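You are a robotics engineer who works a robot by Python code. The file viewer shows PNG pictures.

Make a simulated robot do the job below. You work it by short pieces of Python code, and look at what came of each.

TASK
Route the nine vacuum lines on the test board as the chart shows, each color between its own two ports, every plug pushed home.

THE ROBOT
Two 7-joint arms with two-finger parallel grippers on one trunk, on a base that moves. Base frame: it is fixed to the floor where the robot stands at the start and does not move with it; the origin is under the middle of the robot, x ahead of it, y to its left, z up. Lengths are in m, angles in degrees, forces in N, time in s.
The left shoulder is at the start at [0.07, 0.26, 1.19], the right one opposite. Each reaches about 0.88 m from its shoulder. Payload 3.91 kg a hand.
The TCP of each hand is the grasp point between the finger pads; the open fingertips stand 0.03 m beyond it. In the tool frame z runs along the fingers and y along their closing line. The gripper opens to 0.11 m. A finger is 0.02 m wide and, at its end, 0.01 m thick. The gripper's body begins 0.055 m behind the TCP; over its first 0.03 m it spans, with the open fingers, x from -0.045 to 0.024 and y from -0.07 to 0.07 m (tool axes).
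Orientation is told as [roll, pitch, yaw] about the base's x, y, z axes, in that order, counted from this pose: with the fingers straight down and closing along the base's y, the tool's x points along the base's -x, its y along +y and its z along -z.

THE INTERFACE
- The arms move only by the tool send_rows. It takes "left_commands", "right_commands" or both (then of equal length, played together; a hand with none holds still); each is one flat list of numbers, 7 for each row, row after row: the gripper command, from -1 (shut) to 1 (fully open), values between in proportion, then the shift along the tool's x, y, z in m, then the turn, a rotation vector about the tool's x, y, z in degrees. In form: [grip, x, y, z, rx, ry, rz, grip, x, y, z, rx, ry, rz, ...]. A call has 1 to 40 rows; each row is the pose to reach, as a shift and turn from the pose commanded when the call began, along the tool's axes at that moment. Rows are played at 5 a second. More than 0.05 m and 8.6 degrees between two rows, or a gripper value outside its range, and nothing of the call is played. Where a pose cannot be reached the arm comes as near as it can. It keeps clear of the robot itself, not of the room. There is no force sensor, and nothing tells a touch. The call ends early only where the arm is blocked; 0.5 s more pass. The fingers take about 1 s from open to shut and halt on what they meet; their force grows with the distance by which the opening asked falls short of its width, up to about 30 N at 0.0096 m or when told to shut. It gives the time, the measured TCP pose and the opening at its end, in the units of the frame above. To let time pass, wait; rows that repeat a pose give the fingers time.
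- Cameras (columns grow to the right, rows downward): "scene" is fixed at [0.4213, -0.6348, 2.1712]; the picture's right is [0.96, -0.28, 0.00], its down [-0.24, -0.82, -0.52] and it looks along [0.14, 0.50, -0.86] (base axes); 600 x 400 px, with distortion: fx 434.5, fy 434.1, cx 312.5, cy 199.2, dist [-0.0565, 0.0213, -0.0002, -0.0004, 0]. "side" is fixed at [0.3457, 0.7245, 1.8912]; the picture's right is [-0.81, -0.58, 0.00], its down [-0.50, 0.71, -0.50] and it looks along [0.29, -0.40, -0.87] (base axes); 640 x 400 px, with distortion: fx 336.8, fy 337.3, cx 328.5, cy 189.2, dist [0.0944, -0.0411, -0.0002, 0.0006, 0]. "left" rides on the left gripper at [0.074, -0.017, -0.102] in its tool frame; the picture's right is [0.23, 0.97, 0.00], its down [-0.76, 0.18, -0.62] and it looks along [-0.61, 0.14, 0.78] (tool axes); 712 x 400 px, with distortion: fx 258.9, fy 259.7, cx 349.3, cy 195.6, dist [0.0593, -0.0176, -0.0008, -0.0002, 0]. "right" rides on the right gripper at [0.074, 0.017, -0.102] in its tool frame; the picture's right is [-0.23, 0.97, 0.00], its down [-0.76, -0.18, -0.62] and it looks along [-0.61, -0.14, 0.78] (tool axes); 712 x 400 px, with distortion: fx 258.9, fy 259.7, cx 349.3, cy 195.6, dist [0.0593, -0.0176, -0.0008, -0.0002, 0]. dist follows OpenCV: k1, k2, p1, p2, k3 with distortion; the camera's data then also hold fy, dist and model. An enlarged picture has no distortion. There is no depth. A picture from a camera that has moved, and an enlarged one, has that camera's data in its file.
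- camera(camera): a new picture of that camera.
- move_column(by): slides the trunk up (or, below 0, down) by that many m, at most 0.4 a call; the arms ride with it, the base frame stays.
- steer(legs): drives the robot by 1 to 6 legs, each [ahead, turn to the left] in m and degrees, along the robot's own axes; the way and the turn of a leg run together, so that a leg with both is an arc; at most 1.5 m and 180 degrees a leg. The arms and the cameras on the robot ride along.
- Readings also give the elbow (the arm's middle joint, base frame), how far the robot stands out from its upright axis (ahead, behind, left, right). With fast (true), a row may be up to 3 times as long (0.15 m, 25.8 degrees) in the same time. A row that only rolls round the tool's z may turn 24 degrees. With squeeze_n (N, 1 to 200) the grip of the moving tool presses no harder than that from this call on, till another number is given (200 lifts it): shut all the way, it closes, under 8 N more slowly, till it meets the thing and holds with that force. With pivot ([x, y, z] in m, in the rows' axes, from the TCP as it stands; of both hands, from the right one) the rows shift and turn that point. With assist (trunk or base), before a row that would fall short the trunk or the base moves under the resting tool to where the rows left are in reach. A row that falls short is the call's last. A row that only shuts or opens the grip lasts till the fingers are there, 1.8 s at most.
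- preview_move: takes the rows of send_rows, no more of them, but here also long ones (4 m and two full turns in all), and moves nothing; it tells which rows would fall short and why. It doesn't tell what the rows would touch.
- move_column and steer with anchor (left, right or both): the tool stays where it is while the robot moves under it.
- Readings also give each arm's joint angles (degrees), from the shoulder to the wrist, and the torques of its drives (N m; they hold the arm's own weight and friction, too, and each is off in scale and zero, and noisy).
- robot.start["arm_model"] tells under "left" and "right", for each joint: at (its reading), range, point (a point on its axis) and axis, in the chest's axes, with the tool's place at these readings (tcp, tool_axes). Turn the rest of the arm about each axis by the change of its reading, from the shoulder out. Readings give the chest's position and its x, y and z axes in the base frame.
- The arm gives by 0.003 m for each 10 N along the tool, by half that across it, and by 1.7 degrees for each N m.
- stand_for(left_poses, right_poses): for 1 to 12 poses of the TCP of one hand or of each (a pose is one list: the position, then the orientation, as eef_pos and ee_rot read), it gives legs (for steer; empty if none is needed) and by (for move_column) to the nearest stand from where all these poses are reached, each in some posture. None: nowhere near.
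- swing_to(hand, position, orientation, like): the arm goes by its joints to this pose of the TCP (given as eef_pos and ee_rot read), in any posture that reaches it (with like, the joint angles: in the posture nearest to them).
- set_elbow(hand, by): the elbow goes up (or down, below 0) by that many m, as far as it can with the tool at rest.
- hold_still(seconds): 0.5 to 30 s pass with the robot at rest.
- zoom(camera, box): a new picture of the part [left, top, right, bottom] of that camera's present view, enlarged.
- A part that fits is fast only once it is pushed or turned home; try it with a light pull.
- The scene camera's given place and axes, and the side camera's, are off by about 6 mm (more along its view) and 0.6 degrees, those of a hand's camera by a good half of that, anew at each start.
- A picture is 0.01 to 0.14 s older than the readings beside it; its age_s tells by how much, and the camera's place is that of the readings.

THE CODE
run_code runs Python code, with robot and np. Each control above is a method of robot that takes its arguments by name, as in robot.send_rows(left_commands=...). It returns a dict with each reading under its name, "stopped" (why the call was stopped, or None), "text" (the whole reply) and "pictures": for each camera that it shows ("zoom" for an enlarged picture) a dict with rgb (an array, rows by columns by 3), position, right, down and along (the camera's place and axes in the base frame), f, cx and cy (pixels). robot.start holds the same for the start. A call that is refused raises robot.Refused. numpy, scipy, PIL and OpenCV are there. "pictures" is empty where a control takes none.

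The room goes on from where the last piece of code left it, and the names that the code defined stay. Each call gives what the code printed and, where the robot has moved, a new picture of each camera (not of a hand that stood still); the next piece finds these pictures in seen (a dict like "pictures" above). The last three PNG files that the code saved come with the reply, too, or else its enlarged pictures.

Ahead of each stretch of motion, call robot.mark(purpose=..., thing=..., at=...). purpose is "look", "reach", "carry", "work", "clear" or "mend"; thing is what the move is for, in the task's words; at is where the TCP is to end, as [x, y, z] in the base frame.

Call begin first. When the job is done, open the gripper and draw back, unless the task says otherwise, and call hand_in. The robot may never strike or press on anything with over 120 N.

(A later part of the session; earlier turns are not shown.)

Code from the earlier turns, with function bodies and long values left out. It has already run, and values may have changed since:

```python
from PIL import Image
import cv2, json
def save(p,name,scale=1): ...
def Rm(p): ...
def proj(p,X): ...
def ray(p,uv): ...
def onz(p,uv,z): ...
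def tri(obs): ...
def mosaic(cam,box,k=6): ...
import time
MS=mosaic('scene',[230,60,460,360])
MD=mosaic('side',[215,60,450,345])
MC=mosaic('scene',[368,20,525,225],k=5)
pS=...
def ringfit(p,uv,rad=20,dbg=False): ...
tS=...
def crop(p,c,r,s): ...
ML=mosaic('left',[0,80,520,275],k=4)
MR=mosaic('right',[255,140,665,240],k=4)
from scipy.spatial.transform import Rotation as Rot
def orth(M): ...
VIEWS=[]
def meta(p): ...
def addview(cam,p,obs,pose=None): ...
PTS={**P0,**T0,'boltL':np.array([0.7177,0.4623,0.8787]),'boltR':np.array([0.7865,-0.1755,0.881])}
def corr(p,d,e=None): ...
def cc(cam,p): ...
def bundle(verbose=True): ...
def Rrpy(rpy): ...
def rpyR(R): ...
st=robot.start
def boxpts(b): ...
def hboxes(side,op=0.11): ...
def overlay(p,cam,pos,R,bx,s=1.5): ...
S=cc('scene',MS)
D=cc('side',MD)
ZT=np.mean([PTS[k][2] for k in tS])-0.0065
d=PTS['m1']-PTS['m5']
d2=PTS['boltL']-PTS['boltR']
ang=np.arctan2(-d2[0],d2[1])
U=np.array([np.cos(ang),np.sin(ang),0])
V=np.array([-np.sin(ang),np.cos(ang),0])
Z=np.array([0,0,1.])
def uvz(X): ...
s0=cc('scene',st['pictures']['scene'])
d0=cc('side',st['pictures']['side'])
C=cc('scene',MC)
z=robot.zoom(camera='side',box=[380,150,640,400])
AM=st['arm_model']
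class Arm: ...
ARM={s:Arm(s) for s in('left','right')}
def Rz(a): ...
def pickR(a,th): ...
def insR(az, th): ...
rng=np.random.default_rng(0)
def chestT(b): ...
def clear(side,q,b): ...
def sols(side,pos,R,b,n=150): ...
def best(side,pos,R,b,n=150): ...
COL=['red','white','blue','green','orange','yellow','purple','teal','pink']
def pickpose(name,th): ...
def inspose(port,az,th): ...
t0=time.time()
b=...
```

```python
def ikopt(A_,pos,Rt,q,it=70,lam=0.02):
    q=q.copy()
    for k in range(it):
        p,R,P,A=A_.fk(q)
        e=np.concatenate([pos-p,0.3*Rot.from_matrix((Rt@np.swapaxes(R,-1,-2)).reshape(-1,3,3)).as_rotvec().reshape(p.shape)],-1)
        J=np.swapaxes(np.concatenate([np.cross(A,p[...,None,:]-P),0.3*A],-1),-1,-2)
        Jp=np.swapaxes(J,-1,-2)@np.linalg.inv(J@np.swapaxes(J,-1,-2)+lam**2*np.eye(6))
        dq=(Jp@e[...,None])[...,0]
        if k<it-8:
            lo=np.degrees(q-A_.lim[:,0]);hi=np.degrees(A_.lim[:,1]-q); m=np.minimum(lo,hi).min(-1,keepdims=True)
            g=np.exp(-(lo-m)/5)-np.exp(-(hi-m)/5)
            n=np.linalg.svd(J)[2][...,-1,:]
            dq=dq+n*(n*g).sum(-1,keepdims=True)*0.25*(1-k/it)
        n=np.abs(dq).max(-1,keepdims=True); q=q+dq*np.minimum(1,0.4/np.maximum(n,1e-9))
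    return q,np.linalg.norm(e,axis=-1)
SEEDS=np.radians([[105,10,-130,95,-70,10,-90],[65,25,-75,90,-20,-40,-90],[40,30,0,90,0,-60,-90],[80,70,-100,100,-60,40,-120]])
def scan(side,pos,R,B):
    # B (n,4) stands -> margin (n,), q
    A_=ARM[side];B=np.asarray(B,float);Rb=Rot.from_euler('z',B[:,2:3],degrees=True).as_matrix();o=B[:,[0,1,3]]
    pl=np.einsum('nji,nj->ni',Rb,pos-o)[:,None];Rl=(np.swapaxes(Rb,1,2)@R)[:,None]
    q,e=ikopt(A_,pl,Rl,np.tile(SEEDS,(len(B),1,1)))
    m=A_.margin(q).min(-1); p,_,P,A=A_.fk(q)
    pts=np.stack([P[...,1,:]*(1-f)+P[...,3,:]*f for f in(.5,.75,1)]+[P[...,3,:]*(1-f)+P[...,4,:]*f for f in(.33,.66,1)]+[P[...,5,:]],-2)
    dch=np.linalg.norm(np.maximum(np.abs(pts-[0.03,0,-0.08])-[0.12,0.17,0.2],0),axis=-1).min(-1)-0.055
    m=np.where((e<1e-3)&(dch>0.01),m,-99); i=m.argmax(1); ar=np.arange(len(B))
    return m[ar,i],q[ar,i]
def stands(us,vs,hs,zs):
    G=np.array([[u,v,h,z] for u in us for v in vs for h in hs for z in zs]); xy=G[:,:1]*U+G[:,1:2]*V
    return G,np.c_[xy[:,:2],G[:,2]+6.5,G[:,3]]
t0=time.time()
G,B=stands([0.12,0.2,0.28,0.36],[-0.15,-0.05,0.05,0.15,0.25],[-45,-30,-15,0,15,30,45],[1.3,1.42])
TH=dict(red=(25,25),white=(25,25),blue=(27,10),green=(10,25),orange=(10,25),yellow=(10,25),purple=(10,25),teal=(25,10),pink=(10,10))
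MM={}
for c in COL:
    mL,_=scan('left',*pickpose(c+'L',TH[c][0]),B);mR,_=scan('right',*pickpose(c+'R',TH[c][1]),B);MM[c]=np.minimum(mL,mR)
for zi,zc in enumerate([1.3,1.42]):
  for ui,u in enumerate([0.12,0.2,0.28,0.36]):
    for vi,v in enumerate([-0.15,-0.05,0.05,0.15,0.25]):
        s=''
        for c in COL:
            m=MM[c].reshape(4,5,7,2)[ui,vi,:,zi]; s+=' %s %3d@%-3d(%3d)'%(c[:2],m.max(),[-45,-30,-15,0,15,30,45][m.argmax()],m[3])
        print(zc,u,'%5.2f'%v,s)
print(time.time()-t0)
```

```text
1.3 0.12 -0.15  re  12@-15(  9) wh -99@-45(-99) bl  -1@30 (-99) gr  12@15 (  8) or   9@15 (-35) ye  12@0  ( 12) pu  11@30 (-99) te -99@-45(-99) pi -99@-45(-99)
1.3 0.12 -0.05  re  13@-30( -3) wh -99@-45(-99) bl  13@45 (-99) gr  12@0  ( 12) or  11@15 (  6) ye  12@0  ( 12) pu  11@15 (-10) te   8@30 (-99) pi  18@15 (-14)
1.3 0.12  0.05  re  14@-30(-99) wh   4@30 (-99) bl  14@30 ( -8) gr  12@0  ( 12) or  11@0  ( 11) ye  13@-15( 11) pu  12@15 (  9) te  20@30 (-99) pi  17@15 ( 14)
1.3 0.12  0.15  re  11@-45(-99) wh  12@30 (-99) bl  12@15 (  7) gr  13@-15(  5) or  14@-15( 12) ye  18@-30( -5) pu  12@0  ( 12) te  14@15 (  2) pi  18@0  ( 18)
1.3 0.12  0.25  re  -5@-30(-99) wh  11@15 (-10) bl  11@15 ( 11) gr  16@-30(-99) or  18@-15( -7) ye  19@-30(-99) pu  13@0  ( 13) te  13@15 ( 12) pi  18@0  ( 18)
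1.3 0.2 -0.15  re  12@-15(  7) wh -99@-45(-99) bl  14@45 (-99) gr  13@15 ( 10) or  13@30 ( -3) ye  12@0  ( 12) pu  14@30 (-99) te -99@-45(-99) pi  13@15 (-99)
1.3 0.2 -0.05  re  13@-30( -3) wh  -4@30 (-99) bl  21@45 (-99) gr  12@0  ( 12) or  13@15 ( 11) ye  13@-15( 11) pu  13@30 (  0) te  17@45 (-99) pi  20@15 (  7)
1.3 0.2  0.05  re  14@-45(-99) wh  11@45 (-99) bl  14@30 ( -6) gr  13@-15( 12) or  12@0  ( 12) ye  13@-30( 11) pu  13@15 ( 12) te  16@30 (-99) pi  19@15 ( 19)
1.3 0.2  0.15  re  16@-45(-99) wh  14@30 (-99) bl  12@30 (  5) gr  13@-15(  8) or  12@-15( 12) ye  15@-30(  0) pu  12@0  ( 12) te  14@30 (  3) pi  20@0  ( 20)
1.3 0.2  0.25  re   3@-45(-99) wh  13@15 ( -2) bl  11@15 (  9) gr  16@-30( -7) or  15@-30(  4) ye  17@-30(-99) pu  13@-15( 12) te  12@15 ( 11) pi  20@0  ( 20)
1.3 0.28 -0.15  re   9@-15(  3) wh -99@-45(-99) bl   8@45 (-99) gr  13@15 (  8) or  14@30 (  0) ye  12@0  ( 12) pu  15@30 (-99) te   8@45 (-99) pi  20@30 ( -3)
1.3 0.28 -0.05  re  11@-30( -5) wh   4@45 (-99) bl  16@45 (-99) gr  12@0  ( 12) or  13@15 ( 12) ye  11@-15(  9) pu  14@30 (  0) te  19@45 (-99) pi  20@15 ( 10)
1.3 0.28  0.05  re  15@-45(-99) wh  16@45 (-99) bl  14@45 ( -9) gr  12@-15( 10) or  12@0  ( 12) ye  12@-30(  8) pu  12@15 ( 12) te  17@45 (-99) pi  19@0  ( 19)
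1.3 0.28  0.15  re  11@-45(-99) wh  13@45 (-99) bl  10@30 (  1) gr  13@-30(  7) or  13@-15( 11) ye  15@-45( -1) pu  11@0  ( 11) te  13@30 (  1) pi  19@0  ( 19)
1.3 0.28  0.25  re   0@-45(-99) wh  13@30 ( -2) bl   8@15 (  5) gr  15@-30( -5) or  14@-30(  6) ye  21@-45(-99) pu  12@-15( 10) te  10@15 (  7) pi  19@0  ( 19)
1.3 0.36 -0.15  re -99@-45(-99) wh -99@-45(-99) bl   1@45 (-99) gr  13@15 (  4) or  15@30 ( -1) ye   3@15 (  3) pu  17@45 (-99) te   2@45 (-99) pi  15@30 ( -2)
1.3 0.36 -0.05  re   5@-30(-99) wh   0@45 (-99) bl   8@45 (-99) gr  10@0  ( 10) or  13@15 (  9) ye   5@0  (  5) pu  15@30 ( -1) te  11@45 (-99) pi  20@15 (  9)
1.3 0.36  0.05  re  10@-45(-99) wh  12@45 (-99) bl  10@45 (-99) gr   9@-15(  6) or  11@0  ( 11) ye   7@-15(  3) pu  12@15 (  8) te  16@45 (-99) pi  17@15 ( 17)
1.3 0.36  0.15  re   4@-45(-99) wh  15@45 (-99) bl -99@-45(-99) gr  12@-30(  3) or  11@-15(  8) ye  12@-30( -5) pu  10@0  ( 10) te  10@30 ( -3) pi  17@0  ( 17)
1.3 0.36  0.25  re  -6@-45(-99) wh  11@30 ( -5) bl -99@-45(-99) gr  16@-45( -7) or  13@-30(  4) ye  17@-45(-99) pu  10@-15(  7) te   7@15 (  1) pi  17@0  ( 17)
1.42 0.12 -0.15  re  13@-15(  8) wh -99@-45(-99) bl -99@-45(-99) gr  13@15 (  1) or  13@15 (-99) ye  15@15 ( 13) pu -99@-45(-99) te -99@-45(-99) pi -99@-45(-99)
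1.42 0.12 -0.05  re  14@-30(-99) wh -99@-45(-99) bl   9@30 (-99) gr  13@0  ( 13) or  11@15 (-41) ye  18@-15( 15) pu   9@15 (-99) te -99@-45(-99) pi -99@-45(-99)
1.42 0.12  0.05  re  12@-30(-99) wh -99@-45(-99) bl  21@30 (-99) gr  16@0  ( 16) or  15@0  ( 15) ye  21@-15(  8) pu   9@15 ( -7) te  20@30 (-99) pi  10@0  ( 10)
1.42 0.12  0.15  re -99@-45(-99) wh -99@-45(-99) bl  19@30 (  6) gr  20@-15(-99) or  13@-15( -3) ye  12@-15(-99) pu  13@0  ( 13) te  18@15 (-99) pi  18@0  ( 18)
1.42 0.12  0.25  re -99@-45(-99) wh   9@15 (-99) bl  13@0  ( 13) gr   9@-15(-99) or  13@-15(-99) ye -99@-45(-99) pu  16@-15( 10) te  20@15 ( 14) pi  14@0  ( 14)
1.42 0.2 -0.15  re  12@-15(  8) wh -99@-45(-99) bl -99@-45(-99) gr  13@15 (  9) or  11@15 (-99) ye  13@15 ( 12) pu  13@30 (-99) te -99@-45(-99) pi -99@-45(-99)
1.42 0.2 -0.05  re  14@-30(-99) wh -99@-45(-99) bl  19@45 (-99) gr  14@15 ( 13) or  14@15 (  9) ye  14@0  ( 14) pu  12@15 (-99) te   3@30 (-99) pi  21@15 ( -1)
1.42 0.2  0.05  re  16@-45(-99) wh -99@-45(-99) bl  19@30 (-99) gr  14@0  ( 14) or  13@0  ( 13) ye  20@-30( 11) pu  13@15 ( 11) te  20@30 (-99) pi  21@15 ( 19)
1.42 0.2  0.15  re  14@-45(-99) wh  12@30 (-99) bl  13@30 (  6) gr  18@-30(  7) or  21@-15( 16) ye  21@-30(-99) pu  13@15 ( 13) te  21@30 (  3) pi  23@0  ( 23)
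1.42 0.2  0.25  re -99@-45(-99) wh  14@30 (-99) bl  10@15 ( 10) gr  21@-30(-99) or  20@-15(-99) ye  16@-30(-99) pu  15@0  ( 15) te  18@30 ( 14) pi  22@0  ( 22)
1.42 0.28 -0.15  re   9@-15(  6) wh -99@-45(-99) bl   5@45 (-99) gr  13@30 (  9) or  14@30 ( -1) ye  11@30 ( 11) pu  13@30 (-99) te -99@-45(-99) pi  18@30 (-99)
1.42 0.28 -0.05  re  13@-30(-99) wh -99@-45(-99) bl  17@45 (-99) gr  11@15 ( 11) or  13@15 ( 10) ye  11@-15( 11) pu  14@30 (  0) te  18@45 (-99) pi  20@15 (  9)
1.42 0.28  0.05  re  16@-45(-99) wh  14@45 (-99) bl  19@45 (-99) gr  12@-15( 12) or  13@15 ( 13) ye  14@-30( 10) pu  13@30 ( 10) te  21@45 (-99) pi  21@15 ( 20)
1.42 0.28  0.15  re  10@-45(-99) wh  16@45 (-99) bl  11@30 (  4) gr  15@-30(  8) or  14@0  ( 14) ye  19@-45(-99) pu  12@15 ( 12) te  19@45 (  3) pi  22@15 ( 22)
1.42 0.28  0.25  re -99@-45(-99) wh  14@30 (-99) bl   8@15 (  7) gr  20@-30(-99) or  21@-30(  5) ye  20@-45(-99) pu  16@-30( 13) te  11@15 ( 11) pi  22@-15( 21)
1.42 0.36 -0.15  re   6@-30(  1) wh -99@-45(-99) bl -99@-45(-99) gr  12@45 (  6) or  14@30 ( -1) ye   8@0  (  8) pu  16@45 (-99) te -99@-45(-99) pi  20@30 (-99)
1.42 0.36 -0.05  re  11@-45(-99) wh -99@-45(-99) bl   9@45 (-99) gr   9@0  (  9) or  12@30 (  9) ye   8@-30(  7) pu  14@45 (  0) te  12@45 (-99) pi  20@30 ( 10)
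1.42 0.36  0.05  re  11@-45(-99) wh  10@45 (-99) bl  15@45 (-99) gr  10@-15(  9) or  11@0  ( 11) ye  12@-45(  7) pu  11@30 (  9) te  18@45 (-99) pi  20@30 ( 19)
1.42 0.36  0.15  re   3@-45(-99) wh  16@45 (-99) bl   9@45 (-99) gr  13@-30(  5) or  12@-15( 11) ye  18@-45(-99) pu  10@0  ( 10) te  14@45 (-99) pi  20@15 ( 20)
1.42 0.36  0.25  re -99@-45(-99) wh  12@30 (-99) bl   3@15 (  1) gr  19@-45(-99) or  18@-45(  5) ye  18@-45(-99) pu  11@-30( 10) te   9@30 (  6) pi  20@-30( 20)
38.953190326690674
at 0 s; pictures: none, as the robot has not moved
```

```python
PIN=0.014
def zg(th): t=np.radians(th); return 0.03-(0.0053-0.01*np.sin(t))/np.cos(t)
def sg(th): return PIN+np.interp(th,[10,25],[0.016,0.014])   # tip to grasp point
def pickpose(name,th,tip=None,a=None):
    if a is None: a=V if name[-1]=='L' else -V
    if tip is None: tip=PTS[name]
    R=pickR(a,th); g=tip-sg(th)*a; return g-zg(th)*R[:,2],R
def inspose(port,az,th,h=0):
    R=insR(az,th); return PTS[port]+(sg(th)-PIN+h)*Z-zg(th)*R[:,2],R
def armspheres(side,q,b):
    A_=ARM[side];p,R,P,A=A_.fk(q);o,Rb=chestT(b);s=-1 if side=='left' else 1
    L=[(P[1]*(1-f)+P[3]*f,.055) for f in np.linspace(0.2,1,5)]+[(P[3]*(1-f)+P[4]*f,.048) for f in np.linspace(0,0.85,5)]
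    L+=[(P[3]+A[3]*k,.058) for k in(-.025,.025)]+[(P[4]+A[4]*k,.047) for k in(-.02,0,.02)]+[(P[5]+A[5]*k,.042) for k in(-.018,0,.018)]
    L+=[(p+R@np.array(x),r) for x,r in [((0,0,-.13),.038),((0,.028,-.08),.032),((0,-.028,-.08),.032),((-.03,0,-.09),.026),((.08,s*.017,-.108),.022),((.05,s*.01,-.12),.012),((0,0,-.03),.03),((0,0,.012),.022)]]
    return np.array([c for c,r in L])@Rb.T+o,np.array([r for c,r in L])
def armgap(qL,qR,b):
    c1,r1=armspheres('left',qL,b);c2,r2=armspheres('right',qR,b)
    return (np.linalg.norm(c1[:,None]-c2[None],axis=-1)-r1[:,None]-r2[None]).min()
SEEDS=np.radians([[105,10,-130,95,-70,10,-90],[65,25,-75,90,-20,-40,-90],[80,70,-100,100,-60,40,-120]])
TH=dict(red=(22,24),white=(24,25),blue=(25,10),green=(10,25),orange=(25,10),yellow=(25,10),purple=(10,25),teal=(25,10),pink=(10,10))
hs=[-45,-35,-25,-15,-5,5,15,25,35,45]
for (bu,bv,zc) in [(0.2,0.1,1.3),(0.24,0.1,1.33)]:
  G,B=stands([bu],[bv],hs,[zc]); print(bu,bv,zc,hs)
  for c in COL:
    mL,qL=scan('left',*pickpose(c+'L',TH[c][0]),B);mR,qR=scan('right',*pickpose(c+'R',TH[c][1]),B)
    print('%-7s'%c,' | '.join('%3d %3d %3d'%(mL[i],mR[i],1e3*armgap(qL[i],qR[i],B[i])) if min(mL[i],mR[i])>0 else '     -     ' for i in range(len(B))))
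  for s,pt,az,th in [('left','m4',-15,24),('right','sen',0,25),('left','reg',-20,22),('right','m2',10,24),('left','m3',0,25),('right','res2',15,10),('right','m1',-10,25),('left','sol2',-15,10),('left','m5',15,25),('right','pur1',15,10),('left','egr',-20,25),('right','sol1',-10,10),('right','can1',20,25),('left','pur2',10,10),('left','can2',20,25),('right','can2',20,25),('left','tank',0,10),('right','tank',10,10),('left','heat',-20,10),('right','res1',0,10)]:
    m,q=scan(s,*inspose(pt,az,th),B); print('  %-5s %-5s %3d'%(s,pt,az),m.round(0).astype(int),np.degrees(q[4]).round(0))
```

```text
0.2 0.1 1.3 [-45, -35, -25, -15, -5, 5, 15, 25, 35, 45]
red      18  17  48 |  14  17  59 |   4  16  65 |      -      |      -      |      -      |      -      |      -      |      -      |      -     
white        -      |      -      |      -      |      -      |      -      |      -      |      -      |  17   4  42 |  16  14  33 |      -     
blue         -      |      -      |      -      |      -      |      -      |  10   3  89 |  12  11  84 |  13  20  77 |  14  20  68 |  10  14  58
green        -      |  18   4  91 |  19  12 100 |  20  13 107 |  19  12 113 |   9  11 113 |      -      |      -      |      -      |      -     
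orange       -      |      -      |  12  11  98 |  13  20 106 |  12  20 111 |   6  19 113 |      -      |      -      |      -      |      -     
yellow   15   5  91 |  15  21 109 |  15  21 121 |   8  20 129 |      -      |      -      |      -      |      -      |      -      |      -     
purple       -      |      -      |      -      |  18   3 122 |  19  12 122 |  20  12 122 |  19  12 119 |   9  11 112 |      -      |      -     
teal         -      |      -      |      -      |      -      |      -      |  12   1 101 |  13  11 100 |  15  20  93 |  15  20  83 |   7  20  74
pink         -      |      -      |      -      |  18   8 236 |  19  19 236 |  20  20 236 |  20  19 236 |  12  18 236 |      -      |      -     
  left  m4    -15 [ 14  38  50  44  31  17  -1 -99 -99 -99] [  60.    8.  -95.   71.   12.  -54. -100.]
  right sen     0 [-99 -99  18  34  48  54  46  39  34  29] [  55.   25.  -87.   79.   13.  -48. -105.]
  left  reg   -20 [ 31  35  40  47  56  45  31  14 -99 -99] [  52.   36.  -84.   88.   13.  -36. -111.]
  right m2     10 [-99 -99 -99  13  28  41  53  42  22  21] [  60.    5.  -94.   68.   10.  -50. -102.]
  left  m3      0 [ 23  27  33  40  29  14 -99 -99 -99 -99] [ 62.   6. -97.  70.   8. -69. -88.]
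  right res2   15 [-99 -99  20  31  32  23  14   8   6   7] [  44.   17.  -97.   90.   52.  -40. -139.]
  right m1    -10 [-99 -99 -99 -99  11  26  32  23  18  15] [ 60. -12. -96.  50.   7. -67. -88.]
  left  sol2  -15 [ 10   9  11  16  24  33  33  22 -99 -99] [  34.   28.  -88.   99.   58.  -37. -148.]
  left  m5     15 [ 10  14  22  23   6 -99 -99 -99 -99 -99] [ 61. -17. -93.  38.   3. -73. -81.]
  right pur1   15 [-99  21  33  44  38  31  25  22  21  20] [  42.   31.  -92.   95.   45.  -31. -134.]
  left  egr   -20 [ 21  35  38  44  52  57  42  26   3 -99] [  50.   49.  -79.   92.    4.  -28. -107.]
  right sol1  -10 [-99 -99 -99 -99 -99   9   9   1  -5 -11] [  62.  -27. -123.   50.  -10.  -86.  -50.]
  right can1   20 [-99  11  33  49  61  51  44  39  37  19] [  57.   42.  -79.   83.   -5.  -19. -107.]
  left  pur2   10 [ -7   0   8   7 -99 -99 -99 -99 -99 -99] [  57.  -31. -120.   33.   -2.  -84.  -59.]
  left  can2   20 [ 24 -99 -99 -99 -99 -99 -99 -99 -99 -99] [ 63. -49. -90.  -4.  -0. -62. -79.]
  right can2   20 [-99   7  35  52  63  53  46  42  37  16] [  57.   45.  -79.   81.   -5.  -14. -107.]
  left  tank    0 [  6  16   7 -99 -99 -99 -99 -99 -99 -99] [  55.  -40. -124.   20.   -1.  -70.  -61.]
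  right tank   10 [18 32 45 49 45 40 36 33 17  4] [  35.   45.  -81.   95.   38.  -22. -127.]
  left  heat  -20 [11 26 32 36 41 45 49 40 27 13] [  28.   50.  -78.  102.   41.  -21. -131.]
  right res1    0 [-99 -99   3  15  14  16   9   2  -4  -9] [  78.   -9. -133.   84.  -34.  -88.  -15.]
0.24 0.1 1.33 [-45, -35, -25, -15, -5, 5, 15, 25, 35, 45]
red      18  19  52 |  11  17  62 |   1  16  67 |      -      |      -      |      -      |      -      |      -      |      -      |      -     
white        -      |      -      |      -      |      -      |      -      |      -      |      -      |  18   3  47 |  19  14  40 |   7  16  24
blue         -      |      -      |      -      |      -      |      -      |   9   2  85 |  11   9  80 |  13  16  74 |  14  19  65 |  14  16  56
green        -      |  18   7  88 |  19  13  97 |  19  13 104 |  18  12 110 |   9  10 113 |   0   9 113 |      -      |      -      |      -     
orange       -      |  12   2  97 |  12  15 102 |  13  20 109 |  12  20 113 |   7  19 113 |      -      |      -      |      -      |      -     
yellow   15  12 100 |  15  22 114 |  14  22 125 |   6  21 133 |      -      |      -      |      -      |      -      |      -      |      -     
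purple       -      |      -      |      -      |  18   4 122 |  19  12 122 |  20  12 122 |  20  12 119 |  12  11 113 |   2  10 109 |      -     
teal         -      |      -      |      -      |      -      |      -      |  12   1 101 |  13   9  99 |  15  18  92 |  15  20  82 |  13  20  73
pink         -      |      -      |      -      |  20  11 236 |  20  20 236 |  21  20 236 |  21  19 236 |  18  19 236 |      -      |      -     
  left  m4    -15 [ 21  15  36  43  31  19   4 -99 -99 -99] [  56.    8.  -99.   75.   22.  -57. -105.]
  right sen     0 [-99   7  23  37  49  51  42  37  32   3] [  50.   26.  -89.   83.   23.  -50. -112.]
  left  reg   -20 [ 30  33  38  45  53  47  34  20 -99 -99] [  47.   37.  -88.   91.   22.  -37. -116.]
  right m2     10 [-99 -99 -99  16  29  41  40  21  16  20] [  55.    6.  -97.   73.   20.  -52. -109.]
  left  m3      0 [ 18  22  27  36  29  16 -99 -99 -99 -99] [  59.    6. -103.   74.   21.  -73.  -94.]
  right res2   15 [-99 -99  23  32  26  17  10   6   4   6] [  37.   17.  -96.   91.   57.  -35. -146.]
  right m1    -10 [-99 -99 -99 -99  13  27  27  19  14  11] [  59.  -10. -102.   57.   10.  -72.  -85.]
  left  sol2  -15 [  9   7   9  13  19  27  34  25 -99 -99] [  27.   27.  -86.   99.   62.  -31. -153.]
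  left  m5     15 [  6  11  17  23   8 -99 -99 -99 -99 -99] [ 58. -15. -98.  45.   7. -79. -79.]
  right pur1   15 [-99  24  35  39  32  26  21  18  19  20] [  35.   31.  -91.   96.   50.  -28. -140.]
  left  egr   -20 [ 14  33  36  41  48  58  46  31  14 -99] [  46.   50.  -83.   96.   13.  -30. -111.]
  right sol1  -10 [-99 -99 -99 -99 -99   7   6  -2  -9 -14] [  58.  -28. -126.   52.  -15.  -90.  -43.]
  right can1   20 [-99  21  38  53  55  47  40  36  27   4] [  52.   45.  -81.   89.    2.  -21. -109.]
  left  pur2   10 [ -9  -3   5 -99 -99 -99 -99 -99 -99 -99] [  53.  -32. -123.   34.   -4.  -87.  -54.]
  left  can2   20 [ 21 -99 -99 -99 -99 -99 -99 -99 -99 -99] [ 60. -36. -93.  28.  -0. -81. -76.]
  right can2   20 [-99  22  40  56  58  49  43  40  25   6] [  52.   48.  -80.   86.    1.  -16. -109.]
  left  tank    0 [  4  13 -99 -99 -99 -99 -99 -99 -99 -99] [  44.  -47. -132.    5.   -0.  -64.  -59.]
  right tank   10 [23 36 48 45 40 36 34 31 17  6] [  27.   45.  -78.   96.   42.  -18. -132.]
  left  heat  -20 [12 25 31 32 36 40 45 42 31 18] [  20.   49.  -76.  103.   45.  -17. -136.]
  right res1    0 [-99 -99 -99   3  13  11   4  -3  -9 -12] [  71.  -10. -131.   84.  -48.  -95.   -3.]
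at 0 s; pictures: none, as the robot has not moved
```

```python
LOG=[]
def keep(r):
    global last
    last=r; LOG.append({k:v for k,v in r.items() if k!='pictures'})
    if r['stopped']: print('STOPPED',r['stopped'])
    return r
pL,RL=pickpose('whiteL',24)
robot.mark(purpose='reach',thing='white vacuum line',at=pL.round(3).tolist())
r=keep(robot.steer(legs=[[0,22.5],[0.234,19]])); print(r['text'])
r=keep(robot.move_column(by=0.12)); print(r['text'])
```

```text
t: 3.6
left_eef_pos: [0.2644, 0.6646, 1.206]
left_ee_rot: [-0.1, -0.2, 41.6]
left_opening: 0.1099
left_joint angles: [-13.0, 146.7, 26.7, 116.4, -60.6, 48.3, 150.6]
left_joint torques: [14.55, 5.25, 4.08, -7.66, 0.0, -0.05, 0.03]
left_elbow: [0.0225, 0.5762, 1.4984]
right_eef_pos: [0.4407, 0.3257, 1.2331]
right_ee_rot: [-0.1, -0.1, 41.7]
right_opening: 0.11
right_joint angles: [136.6, 4.9, -77.8, 112.1, -82.9, 48.4, -154.2]
right_joint torques: [13.56, 4.46, 5.16, -4.58, 0.0, 0.14, 0.04]
right_elbow: [0.6137, 0.1471, 1.469]
trunk travel left (down, up): [-0.7, 0.24]
robot x, y, heading: [0.2001, 0.1228, 41.6]
stands out: [0.464, 0.284, 0.536, 0.333]
chest position: [0.1968, 0.1232, 1.1905]
chest axes: [[0.7465, 0.6654, 0.0007], [-0.6654, 0.7465, 0.0002], [-0.0004, -0.0006, 1.0]]
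t: 5.7
left_eef_pos: [0.2645, 0.6668, 1.3238]
left_ee_rot: [0.1, 0.1, 41.5]
left_opening: 0.1099
left_joint angles: [-12.8, 146.7, 26.6, 116.6, -60.5, 48.3, 150.6]
left_joint torques: [14.98, 5.64, 3.83, -8.26, -0.16, 0.1, -0.07]
left_elbow: [0.0217, 0.5769, 1.6166]
right_eef_pos: [0.4401, 0.3276, 1.3521]
right_ee_rot: [-0.1, -0.1, 41.7]
right_opening: 0.11
right_joint angles: [136.5, 4.8, -77.8, 112.1, -82.9, 48.3, -154.1]
right_joint torques: [13.98, 5.38, 5.26, -5.17, -0.11, 0.34, -0.02]
right_elbow: [0.6135, 0.1448, 1.5893]
trunk travel left (down, up): [-0.82, 0.12]
robot x, y, heading: [0.2001, 0.1228, 41.6]
stands out: [0.465, 0.284, 0.537, 0.332]
chest position: [0.1972, 0.1244, 1.3087]
chest axes: [[0.7465, 0.6654, -0.0006], [-0.6654, 0.7465, -0.0004], [0.0002, 0.0007, 1.0]]
at 6 s; pictures: scene, right, left, side
```

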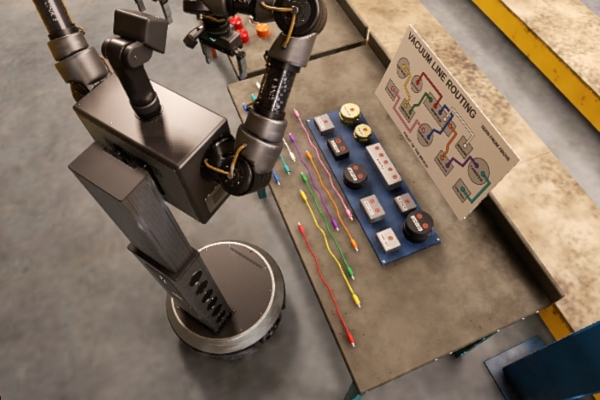

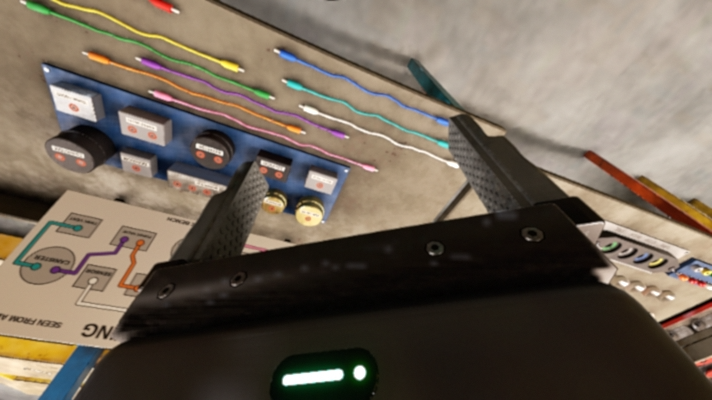

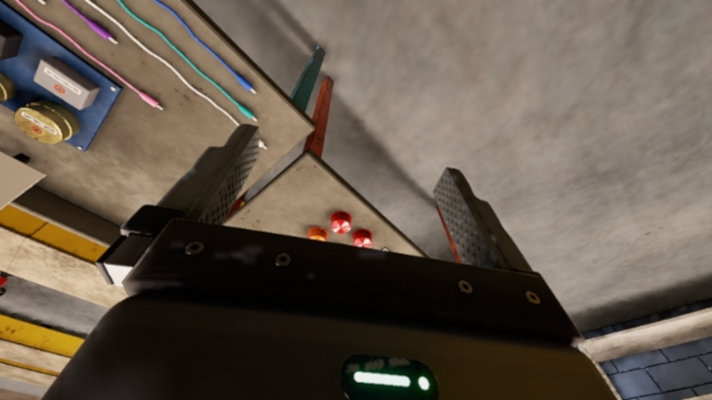

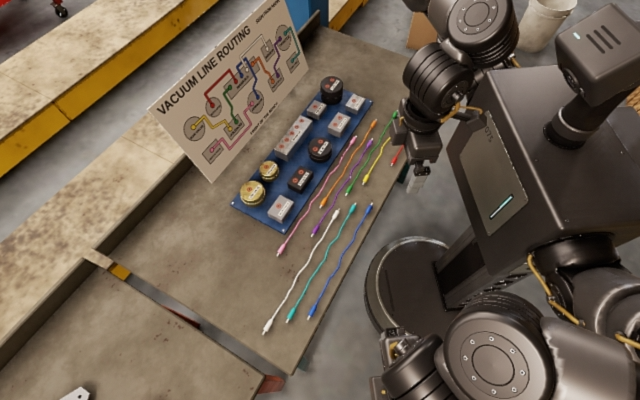

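```python
def ortho(q,rgb,o,ex,ey,xr,yr,res):
    xs=np.arange(xr[0],xr[1],res);ys=np.arange(yr[0],yr[1],res)
    X=o+xs[None,:,None]*ex+ys[:,None,None]*ey
    uv=proj(q,X).astype(np.float32); return cv2.remap(rgb,uv[...,0],uv[...,1],cv2.INTER_CUBIC)
def unit(v): return v/np.linalg.norm(v,axis=-1,keepdims=True)
def plugortho(q,rgb,tip,a,res=5e-5):
    w=unit(tip-q['position']); n=unit(np.cross(a,w)); im=ortho(q,rgb,tip,-a,n,(-.004,.058),(-.011,.011),res).copy()
    for s in range(0,58,2): x=int((s*1e-3+.004)/res); cv2.line(im,(x,0),(x,20 if s%10==0 else 8),(0,255,255),1)
    for s in range(-10,11,1): y=int((s*1e-3+.011)/res); cv2.line(im,(0,y),(20 if s%5==0 else 8,y),(0,255,255),1)
    return im
ims=[plugortho(cc('left',ML),ML['rgb'],PTS['blueR'],-V),plugortho(D,MD['rgb'],PTS['tealL'],V),plugortho(S,MS['rgb'],PTS['redR'],-V)]
Image.fromarray(np.vstack(ims)).save('a.png')
ims=[ortho(q,m['rgb'],PTS[k],U,-V,(-.012,.012),(-.012,.012),5e-5) for q,m,k in[(S,MS,'can2'),(D,MD,'heat'),(cc('left',ML),ML,'tank')]]
Image.fromarray(np.hstack(ims)).save('b.png')
```

```text
at 6 s; pictures: a.png, b.png
```

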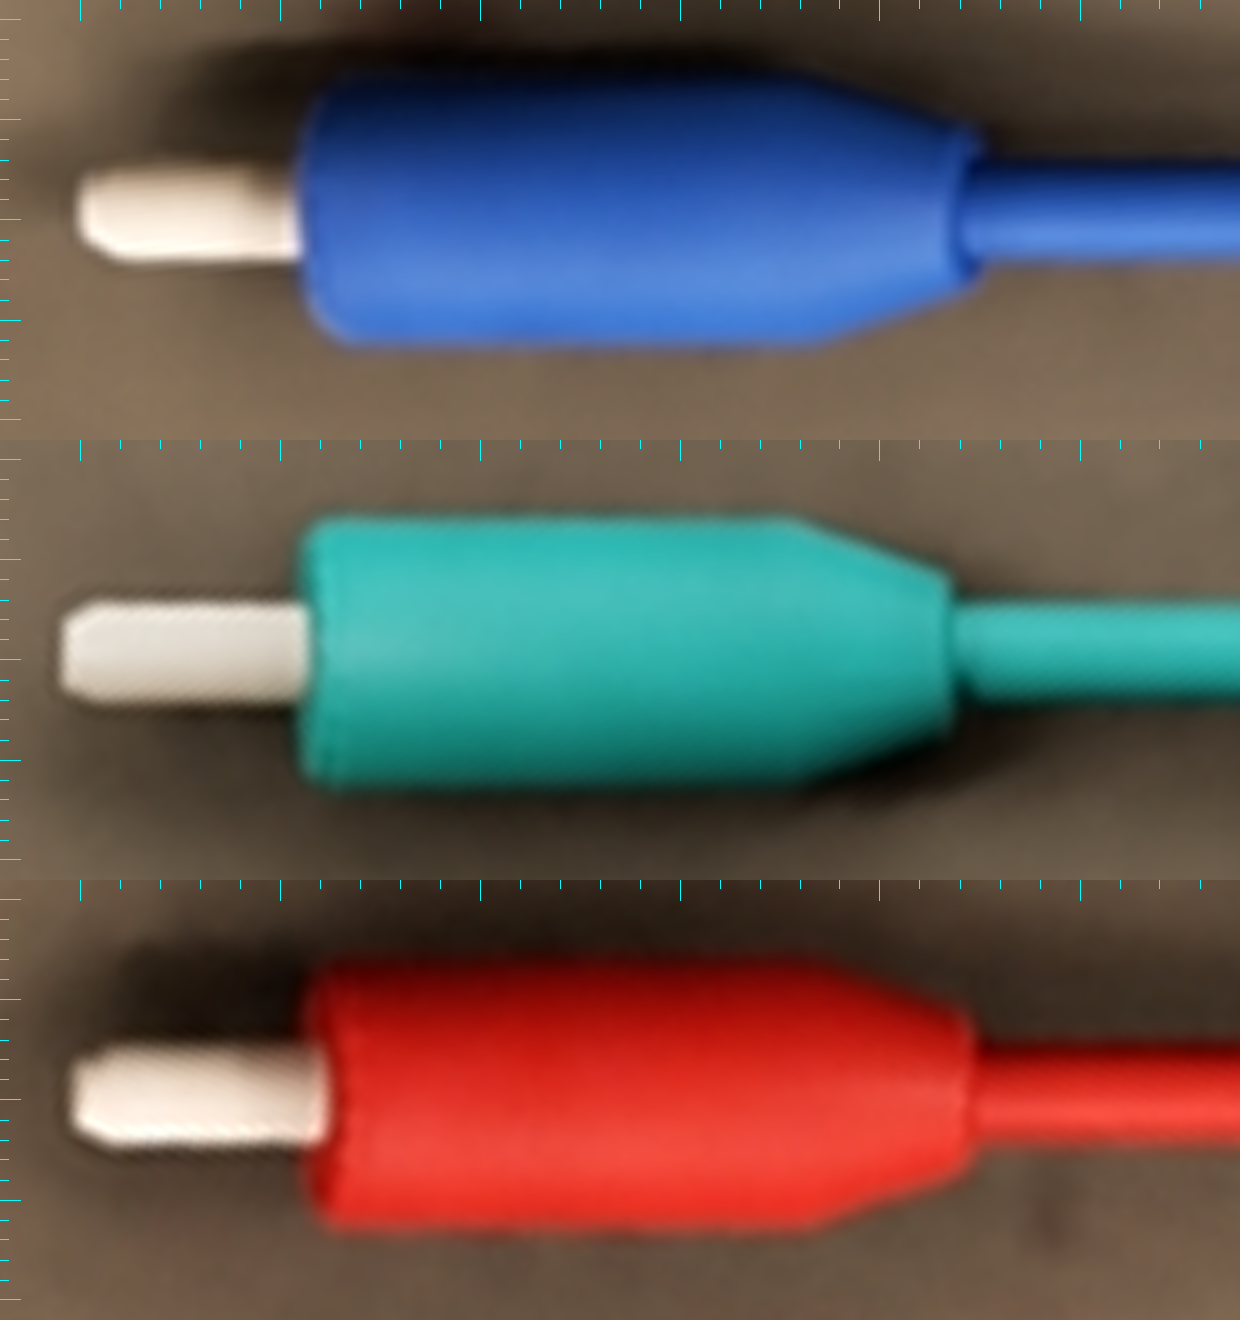

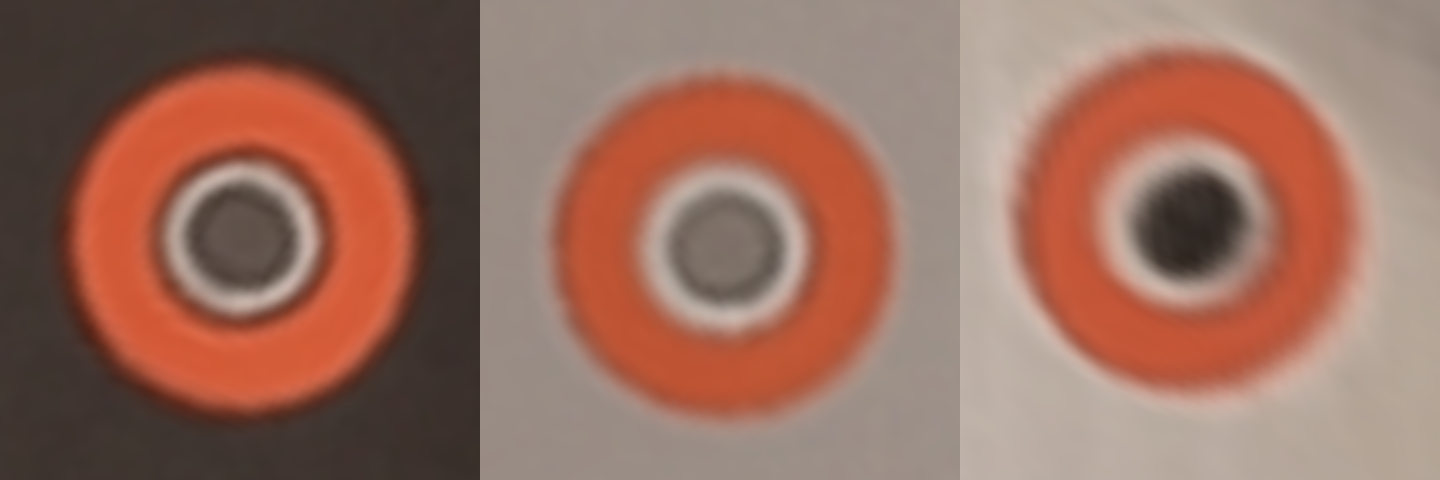

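```python
from scipy.spatial import ConvexHull
from scipy.ndimage import gaussian_filter1d
PIN=0.012; RB=0.00675
def samp(rgb,uv):
    uv=uv.astype(np.float32); return cv2.remap(rgb,uv[...,0],uv[...,1],cv2.INTER_CUBIC,borderMode=cv2.BORDER_CONSTANT).astype(float)
def redness(im): im=im.astype(float); return (im[...,0]-im[...,1])/(im.sum(-1)+30)
def ring3(q,rgb,X0,search=0.006):
    res=2e-4; R=search+0.011; im=ortho(q,rgb,X0,U,V,(-R,R+1e-9),(-R,R+1e-9),res); f=im.astype(float)
    s=(np.clip(redness(im),0,0.25)*(f[...,1]>=f[...,2]*0.95)*(f[...,1]>0.2*f[...,0])).astype(np.float32)
    n=int(round(0.011/res)); yy,xx=np.mgrid[-n:n+1,-n:n+1]*res; rr=np.hypot(xx,yy); T=((rr>.0043)&(rr<.0086)).astype(np.float32)
    m=cv2.matchTemplate(s,T-T.mean(),cv2.TM_CCORR); j,i=np.unravel_index(m.argmax(),m.shape)
    X=X0+U*((i+n)*res-R)+V*((j+n)*res-R)
    an=np.linspace(0,2*np.pi,72,endpoint=False); nn=np.cos(an)[:,None]*U+np.sin(an)[:,None]*V; ts=np.arange(-2e-3,2.01e-3,5e-5)
    for it in range(3):
        pr=samp(rgb,proj(q,X+nn[:,None]*(0.0086+ts)[None,:,None])); g=np.linalg.norm(gaussian_filter1d(pr,4,axis=1,order=1),axis=-1)
        g=g*np.exp(-(ts/1.5e-3)**2/2); k=g[:,8:-8].argmax(1)+8; e=ts[k]
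        ci=pr[:,:8].mean(1);co=pr[:,-6:].mean(1); ok=(redness(ci)>0.12)&(ci[:,1]>0.2*ci[:,0])&(ci[:,1]>=ci[:,2])&(redness(co)<0.6*redness(ci))
        if ok.sum()<12: return None
        A=np.c_[np.cos(an),np.sin(an),np.ones(72)]; w=ok*1.
        for _ in range(8):
            x=np.linalg.solve(A.T@(A*w[:,None])+np.diag([.01,.01,3]),A.T@(w*e)); r=e-A@x; w=ok/(1+(r/1.2e-4)**2)
        X=X+U*x[0]+V*x[1]
    return dict(X=X,uv=proj(q,X),q=float((ok&(np.abs(r)<2e-4)).mean()),dr=x[2])
def frame(a):
    a=unit(np.asarray(a,float)); e=np.eye(3)[np.abs(a).argmin()]; b=unit(np.cross(a,e)); return np.stack([b,np.cross(a,b),a],1)
def revol(prof,n=48):
    an=np.linspace(0,2*np.pi,n,endpoint=False); return np.array([[r*np.cos(t),r*np.sin(t),-s] for s,r in prof for t in an])
PINP=revol([(0,.0015),(.0018,.0025),(.012,.0025)]); BODP=revol([(.012,.006),(.0128,RB),(.037,RB),(.0445,.004)])
def rayboxes(o,X,occ):
    hit=np.zeros(len(X),bool)
    for (pos,R,b) in occ:
        b=np.array(b); ol=R.T@(o-pos); d=(X-o)@R; d=np.where(np.abs(d)<1e-9,1e-9,d); t1=(b[:,0]-ol)/d;t2=(b[:,1]-ol)/d
        tn=np.minimum(t1,t2).max(1);tf=np.maximum(t1,t2).min(1); hit|=(tn<tf)&(tn<1)&(tf>0)
    return hit
def silh(q,tip,a,occ=(),step=7e-4):
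    F=frame(a); out=[];H=[]
    for L in(PINP,BODP):
        uv=proj(q,L@F.T+tip); h=ConvexHull(uv); H.append((L,uv,h))
    mpp=np.linalg.norm(tip-q['position'])/q['f']
    for part,(L,uv,h) in enumerate(H):
        v=h.vertices; v=np.r_[v,v[0]]; seg=np.linalg.norm(np.diff(uv[v],axis=0),axis=1); cs=np.r_[0,np.cumsum(seg)]
        t=np.arange(0,cs[-1],step/mpp); i=np.minimum(np.searchsorted(cs,t,side='right')-1,len(seg)-1); f=((t-cs[i])/seg[i])[:,None]
        Pl=L[v[i]]*(1-f)+L[v[i+1]]*f; d=unit(uv[v[i+1]]-uv[v[i]]); nrm=np.c_[d[:,1],-d[:,0]]; X=Pl@F.T+tip; P=proj(q,X)
        eq=H[1-part][2].equations; ok=(P@eq[:,:2].T+eq[:,2]).max(1)>0.0007/mpp
        if part==1: ok&=Pl[:,2]>-0.043
        if len(occ): ok&=~rayboxes(q['position'],X,occ)
        out.append((X[ok],nrm[ok],np.full(ok.sum(),part)))
    return [np.concatenate(z) for z in zip(*out)]+[mpp]
def edges(q,rgb,X,nrm,mpp,w):
    P=proj(q,X); ts=np.linspace(-w,w,41)/mpp; pr=samp(rgb,P[:,None]+nrm[:,None]*ts[None,:,None])
    pr=np.sqrt(np.maximum(pr,0)+4)*16
    sg_=max(0.8,min(1.5,0.25e-3/mpp))/(ts[1]-ts[0]); g=np.linalg.norm(gaussian_filter1d(pr,sg_,axis=1,order=1,mode='nearest'),axis=-1)*sg_*2.5
    gw=g*np.exp(-(ts*mpp/w)**2); k=gw[:,1:-1].argmax(1)+1; ar=np.arange(len(k))
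    a_,b_,c_=g[ar,k-1],g[ar,k],g[ar,k+1]; den=a_-2*b_+c_; dk=np.clip(np.where(den<-1e-9,0.5*(a_-c_)/np.minimum(den,-1e-9),0),-1,1)
    H,W=rgb.shape[:2]; ins=(P[:,0]>8)&(P[:,0]<W-8)&(P[:,1]>8)&(P[:,1]<H-8)
    return (ts[k]+dk*(ts[1]-ts[0]))*mpp, np.clip((b_-10)/40,0,1)*ins
def plugfit(views,tip,a,sp=(.003,.003,.003),sa=4,soff=3e-4,ws=(3e-3,2e-3,1.5e-3,1e-3,1e-3),Rp=None,occ=()):
    # views: list of (q,rgb); returns tip,a, per-view tip pixel
    tip0=tip.copy();a0=unit(a);tip=tip.copy();a=a0.copy();nv=len(views);off=np.zeros((nv,3));Rp=np.eye(3) if Rp is None else Rp
    soff=np.broadcast_to(soff,(nv,)); sa=np.broadcast_to(sa,(3,))
    for w in ws:
        F=frame(a);A=[];b=[];W=[];vi=[]
        for i,(q,rgb) in enumerate(views):
            Rq=Rm(q); t_=tip+Rq[:2].T@off[i,:2]
            X,nrm,part,mpp=silh(q,t_,a,occ)
            if len(X)==0: continue
            e,wt=edges(q,rgb,X,nrm,mpp,w); P=proj(q,X); J=np.zeros((len(X),5+3*nv)); h=1e-5
            def dn(dX): return ((proj(q,X+dX*h)-P)*nrm).sum(1)*mpp/h
            for k in range(3): J[:,k]=dn(np.eye(3)[k])
            for k in range(2): J[:,3+k]=dn(((X-t_)@a)[:,None]*F[:,k]); J[:,5+3*i+k]=dn(Rq[k])
            J[:,7+3*i]=1; A.append(J);b.append(e);W.append(wt*np.where(part==0,1.5,1));vi.append(np.full(len(e),i))
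        A=np.vstack(A);b=np.concatenate(b);W=np.concatenate(W);vi=np.concatenate(vi)
        Pm=np.zeros((6+3*nv,5+3*nv));pb=np.zeros(6+3*nv)
        Pm[:3,:3]=Rp.T/np.array(sp)[:,None];pb[:3]=Rp.T@(tip0-tip)/sp
        Pm[3:6,3:5]=Rp.T@F[:,:2]/np.radians(sa)[:,None];pb[3:6]=Rp.T@(a0-a)/np.radians(sa)
        for i in range(nv):
            for k in range(3): s_=soff[i] if k<2 else 1.5e-4; Pm[6+3*i+k,5+3*i+k]=1/s_; pb[6+3*i+k]=-off[i,k]/s_ if k<2 else 0
        x=np.zeros(A.shape[1])
        for it in range(8):
            r=b-A@x; ww=W/(1+(r/max(w/3/(1+it),1.5e-4))**2)/(4e-4)**2
            Hs=A.T@(A*ww[:,None])+Pm.T@Pm; x=np.linalg.solve(Hs,A.T@(ww*b)+Pm.T@pb)
        tip=tip+x[:3];a=unit(a+F[:,:2]@x[3:5]);off[:,:2]+=x[5:].reshape(nv,3)[:,:2]
    r=b-A@x; cov=np.linalg.inv(Hs)
    tv=[tip+Rm(q)[:2].T@off[i,:2] for i,(q,_) in enumerate(views)]
    return dict(tip=tip,a=a,tv=tv,uv=[proj(q,t) for (q,_),t in zip(views,tv)],off=off[:,:2],sd=np.sqrt(np.diag(cov)[:5]),n=[int((vi==i).sum()) for i in range(nv)],q=[float(((np.abs(r)<3e-4)&(W>.3))[vi==i].mean()) if (vi==i).any() else 0 for i in range(nv)])
def drawfit(q,rgb,tip,a,occ=(),size=400,span=0.07,ctr=None,rings=()):
    c=proj(q,tip-0.02*a if ctr is None else ctr); mpp=np.linalg.norm(tip-q['position'])/q['f']; s=size/(span/mpp)
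    M=np.array([[s,0,size/2-s*c[0]],[0,s,size/2-s*c[1]]]); im=cv2.warpAffine(rgb,M,(size,size),flags=cv2.INTER_CUBIC)
    X=silh(q,tip,a,occ)[0]
    for u in proj(q,X)@M[:,:2].T+M[:,2]: cv2.circle(im,(int(round(u[0])),int(round(u[1]))),1,(0,255,0),-1)
    an=np.linspace(0,2*np.pi,40,endpoint=False)
    for C_ in rings:
        for u in proj(q,C_+0.0086*(np.cos(an)[:,None]*U+np.sin(an)[:,None]*V))@M[:,:2].T+M[:,2]: cv2.circle(im,(int(round(u[0])),int(round(u[1]))),1,(0,255,255),-1)
    return im
AX={k:(V if k[-1]=='L' else -V).copy() for k in tS}
def autoobs(cam,p,ports=(),plugs=(),qmin=0.6,search=0.006,ims=None):
    q=cc(cam,p);H,W=p['rgb'].shape[:2];obs={}
    def vis(X,m): 
        if (X-q['position'])@q['along']<0.03: return False
        u=proj(q,X); m=m*q['f']/np.linalg.norm(X-q['position']); return m<u[0]<W-m and m<u[1]<H-m
    for k in ports:
        if not vis(PTS[k],0.009): continue
        f=ring3(q,p['rgb'],PTS[k],search)
        if f and f['q']>qmin: obs[k]=(f['uv'],0.3)
    for k in plugs:
        if not(vis(PTS[k],0.004) and vis(PTS[k]-0.03*AX[k],0.004)): continue
        f=plugfit([(q,p['rgb'])],PTS[k],AX[k],sp=(.004,.004,1e-5),sa=(3,3,.01),soff=1e-6,ws=(5e-3,4e-3,3e-3,2e-3,1.5e-3,1e-3,1e-3))
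        if f['q'][0]>qmin: obs[k]=(f['uv'][0],max(0.4,1.2e-4*q['f']/np.linalg.norm(PTS[k]-q['position']))); AXO.setdefault(k,[]).append(f['a'])
        if ims is not None: im=drawfit(q,p['rgb'],f['tip'],f['a'],size=200); cv2.putText(im,'%s %.2f'%(k,f['q'][0]),(3,14),0,.45,(255,255,0)); ims.append(im)
    return obs
def sheet(ims,name,nc=9):
    z=np.zeros_like(ims[0]); ims=list(ims)+[z]*(-len(ims)%nc); Image.fromarray(np.vstack([np.hstack(ims[i:i+nc]) for i in range(0,len(ims),nc)])).save(name)
PORTS=list(pS);PLUGS=list(tS);AXO={}
MR1=mosaic('right',[0,0,460,240],k=4); ML1=mosaic('left',[0,0,270,160],k=4)
VIEWS.clear();ims=[]
for cam,p,pose,ex in[('scene',MS,None,{'boltL':((481,372),1),'boltR':((934,1221),1)}),('side',MD,None,{'boltL':((409,1011),1),'boltR':((928,243),1)}),('left',ML,'L0',{}),('right',MR,'R0',{}),('left',ML1,'L1',{}),('right',MR1,'R1',{})]:
    o=autoobs(cam,p,PORTS,PLUGS,ims=ims,search=0.008); print(cam,pose,list(o)); addview(cam,p,{**o,**ex},pose)
sheet(ims,'a.png',10)
bundle()
```

```text
scene None ['egr', 'reg', 'heat', 'sol1', 'sol2', 'm1', 'm2', 'm3', 'm4', 'm5', 'res1', 'res2', 'pur1', 'pur2', 'sen', 'can1', 'can2', 'tank', 'whiteL', 'tealL', 'blueL', 'pinkL', 'purpleL', 'orangeL', 'greenL', 'yellowL', 'redL', 'whiteR', 'tealR', 'blueR', 'pinkR', 'purpleR', 'orangeR', 'greenR', 'yellowR', 'redR']
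side None ['egr', 'reg', 'heat', 'sol1', 'sol2', 'm1', 'm2', 'm3', 'm4', 'm5', 'res1', 'res2', 'pur1', 'pur2', 'sen', 'can1', 'can2', 'tank', 'whiteL', 'tealL', 'blueL', 'pinkL', 'purpleL', 'orangeL', 'greenL', 'yellowL', 'redL', 'whiteR', 'tealR', 'blueR', 'pinkR', 'purpleR', 'orangeR', 'greenR', 'yellowR', 'redR']
left L0 ['heat', 'sol1', 'sol2', 'can2', 'tank', 'whiteL', 'tealL', 'blueL', 'pinkL', 'purpleL', 'orangeL', 'yellowL', 'redL', 'whiteR', 'tealR', 'blueR', 'pinkR', 'purpleR', 'orangeR', 'greenR']
right R0 ['pinkL', 'purpleL', 'yellowL', 'redL', 'pinkR', 'purpleR', 'orangeR', 'greenR', 'yellowR']
left L1 ['egr', 'heat', 'tealL', 'blueL', 'pinkL', 'purpleL']
right R1 ['egr', 'reg', 'heat', 'sol1', 'sol2', 'm3', 'm4', 'm5', 'res1', 'res2', 'pur1', 'pur2', 'sen', 'can1', 'can2', 'tank', 'tealL', 'blueL', 'pinkL', 'purpleL', 'orangeL', 'greenL', 'yellowL', 'redL', 'whiteR', 'tealR', 'blueR', 'pinkR', 'purpleR', 'orangeR']
scene None 38 rms 0.2 max 0.96
side None 38 rms 0.19 max 0.62
left L0 20 rms 0.18 max 0.6
right R0 9 rms 0.14 max 0.35
left L1 6 rms 0.2 max 0.51
right R1 30 rms 1.74 max 9.92
scene [-1.   3.5 -0.6] [-0.21 -0.27 -0.17] sd [3.1 2.4 3.8]
side [-2.3  4.5  4.5] [-0.1  -0.01 -0.36] sd [2.  1.9 2.4]
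left [ 0.6 -3.5 -3.2] [-0.06 -0.11 -0.25] sd [1.2 1.5 1.8]
right [-0.7  1.7  0. ] [0.17 0.09 0.44] sd [1.2 1.6 1.7]
sd m3 [2.92 2.44 2.54]
at 6 s; pictures: a.png
```

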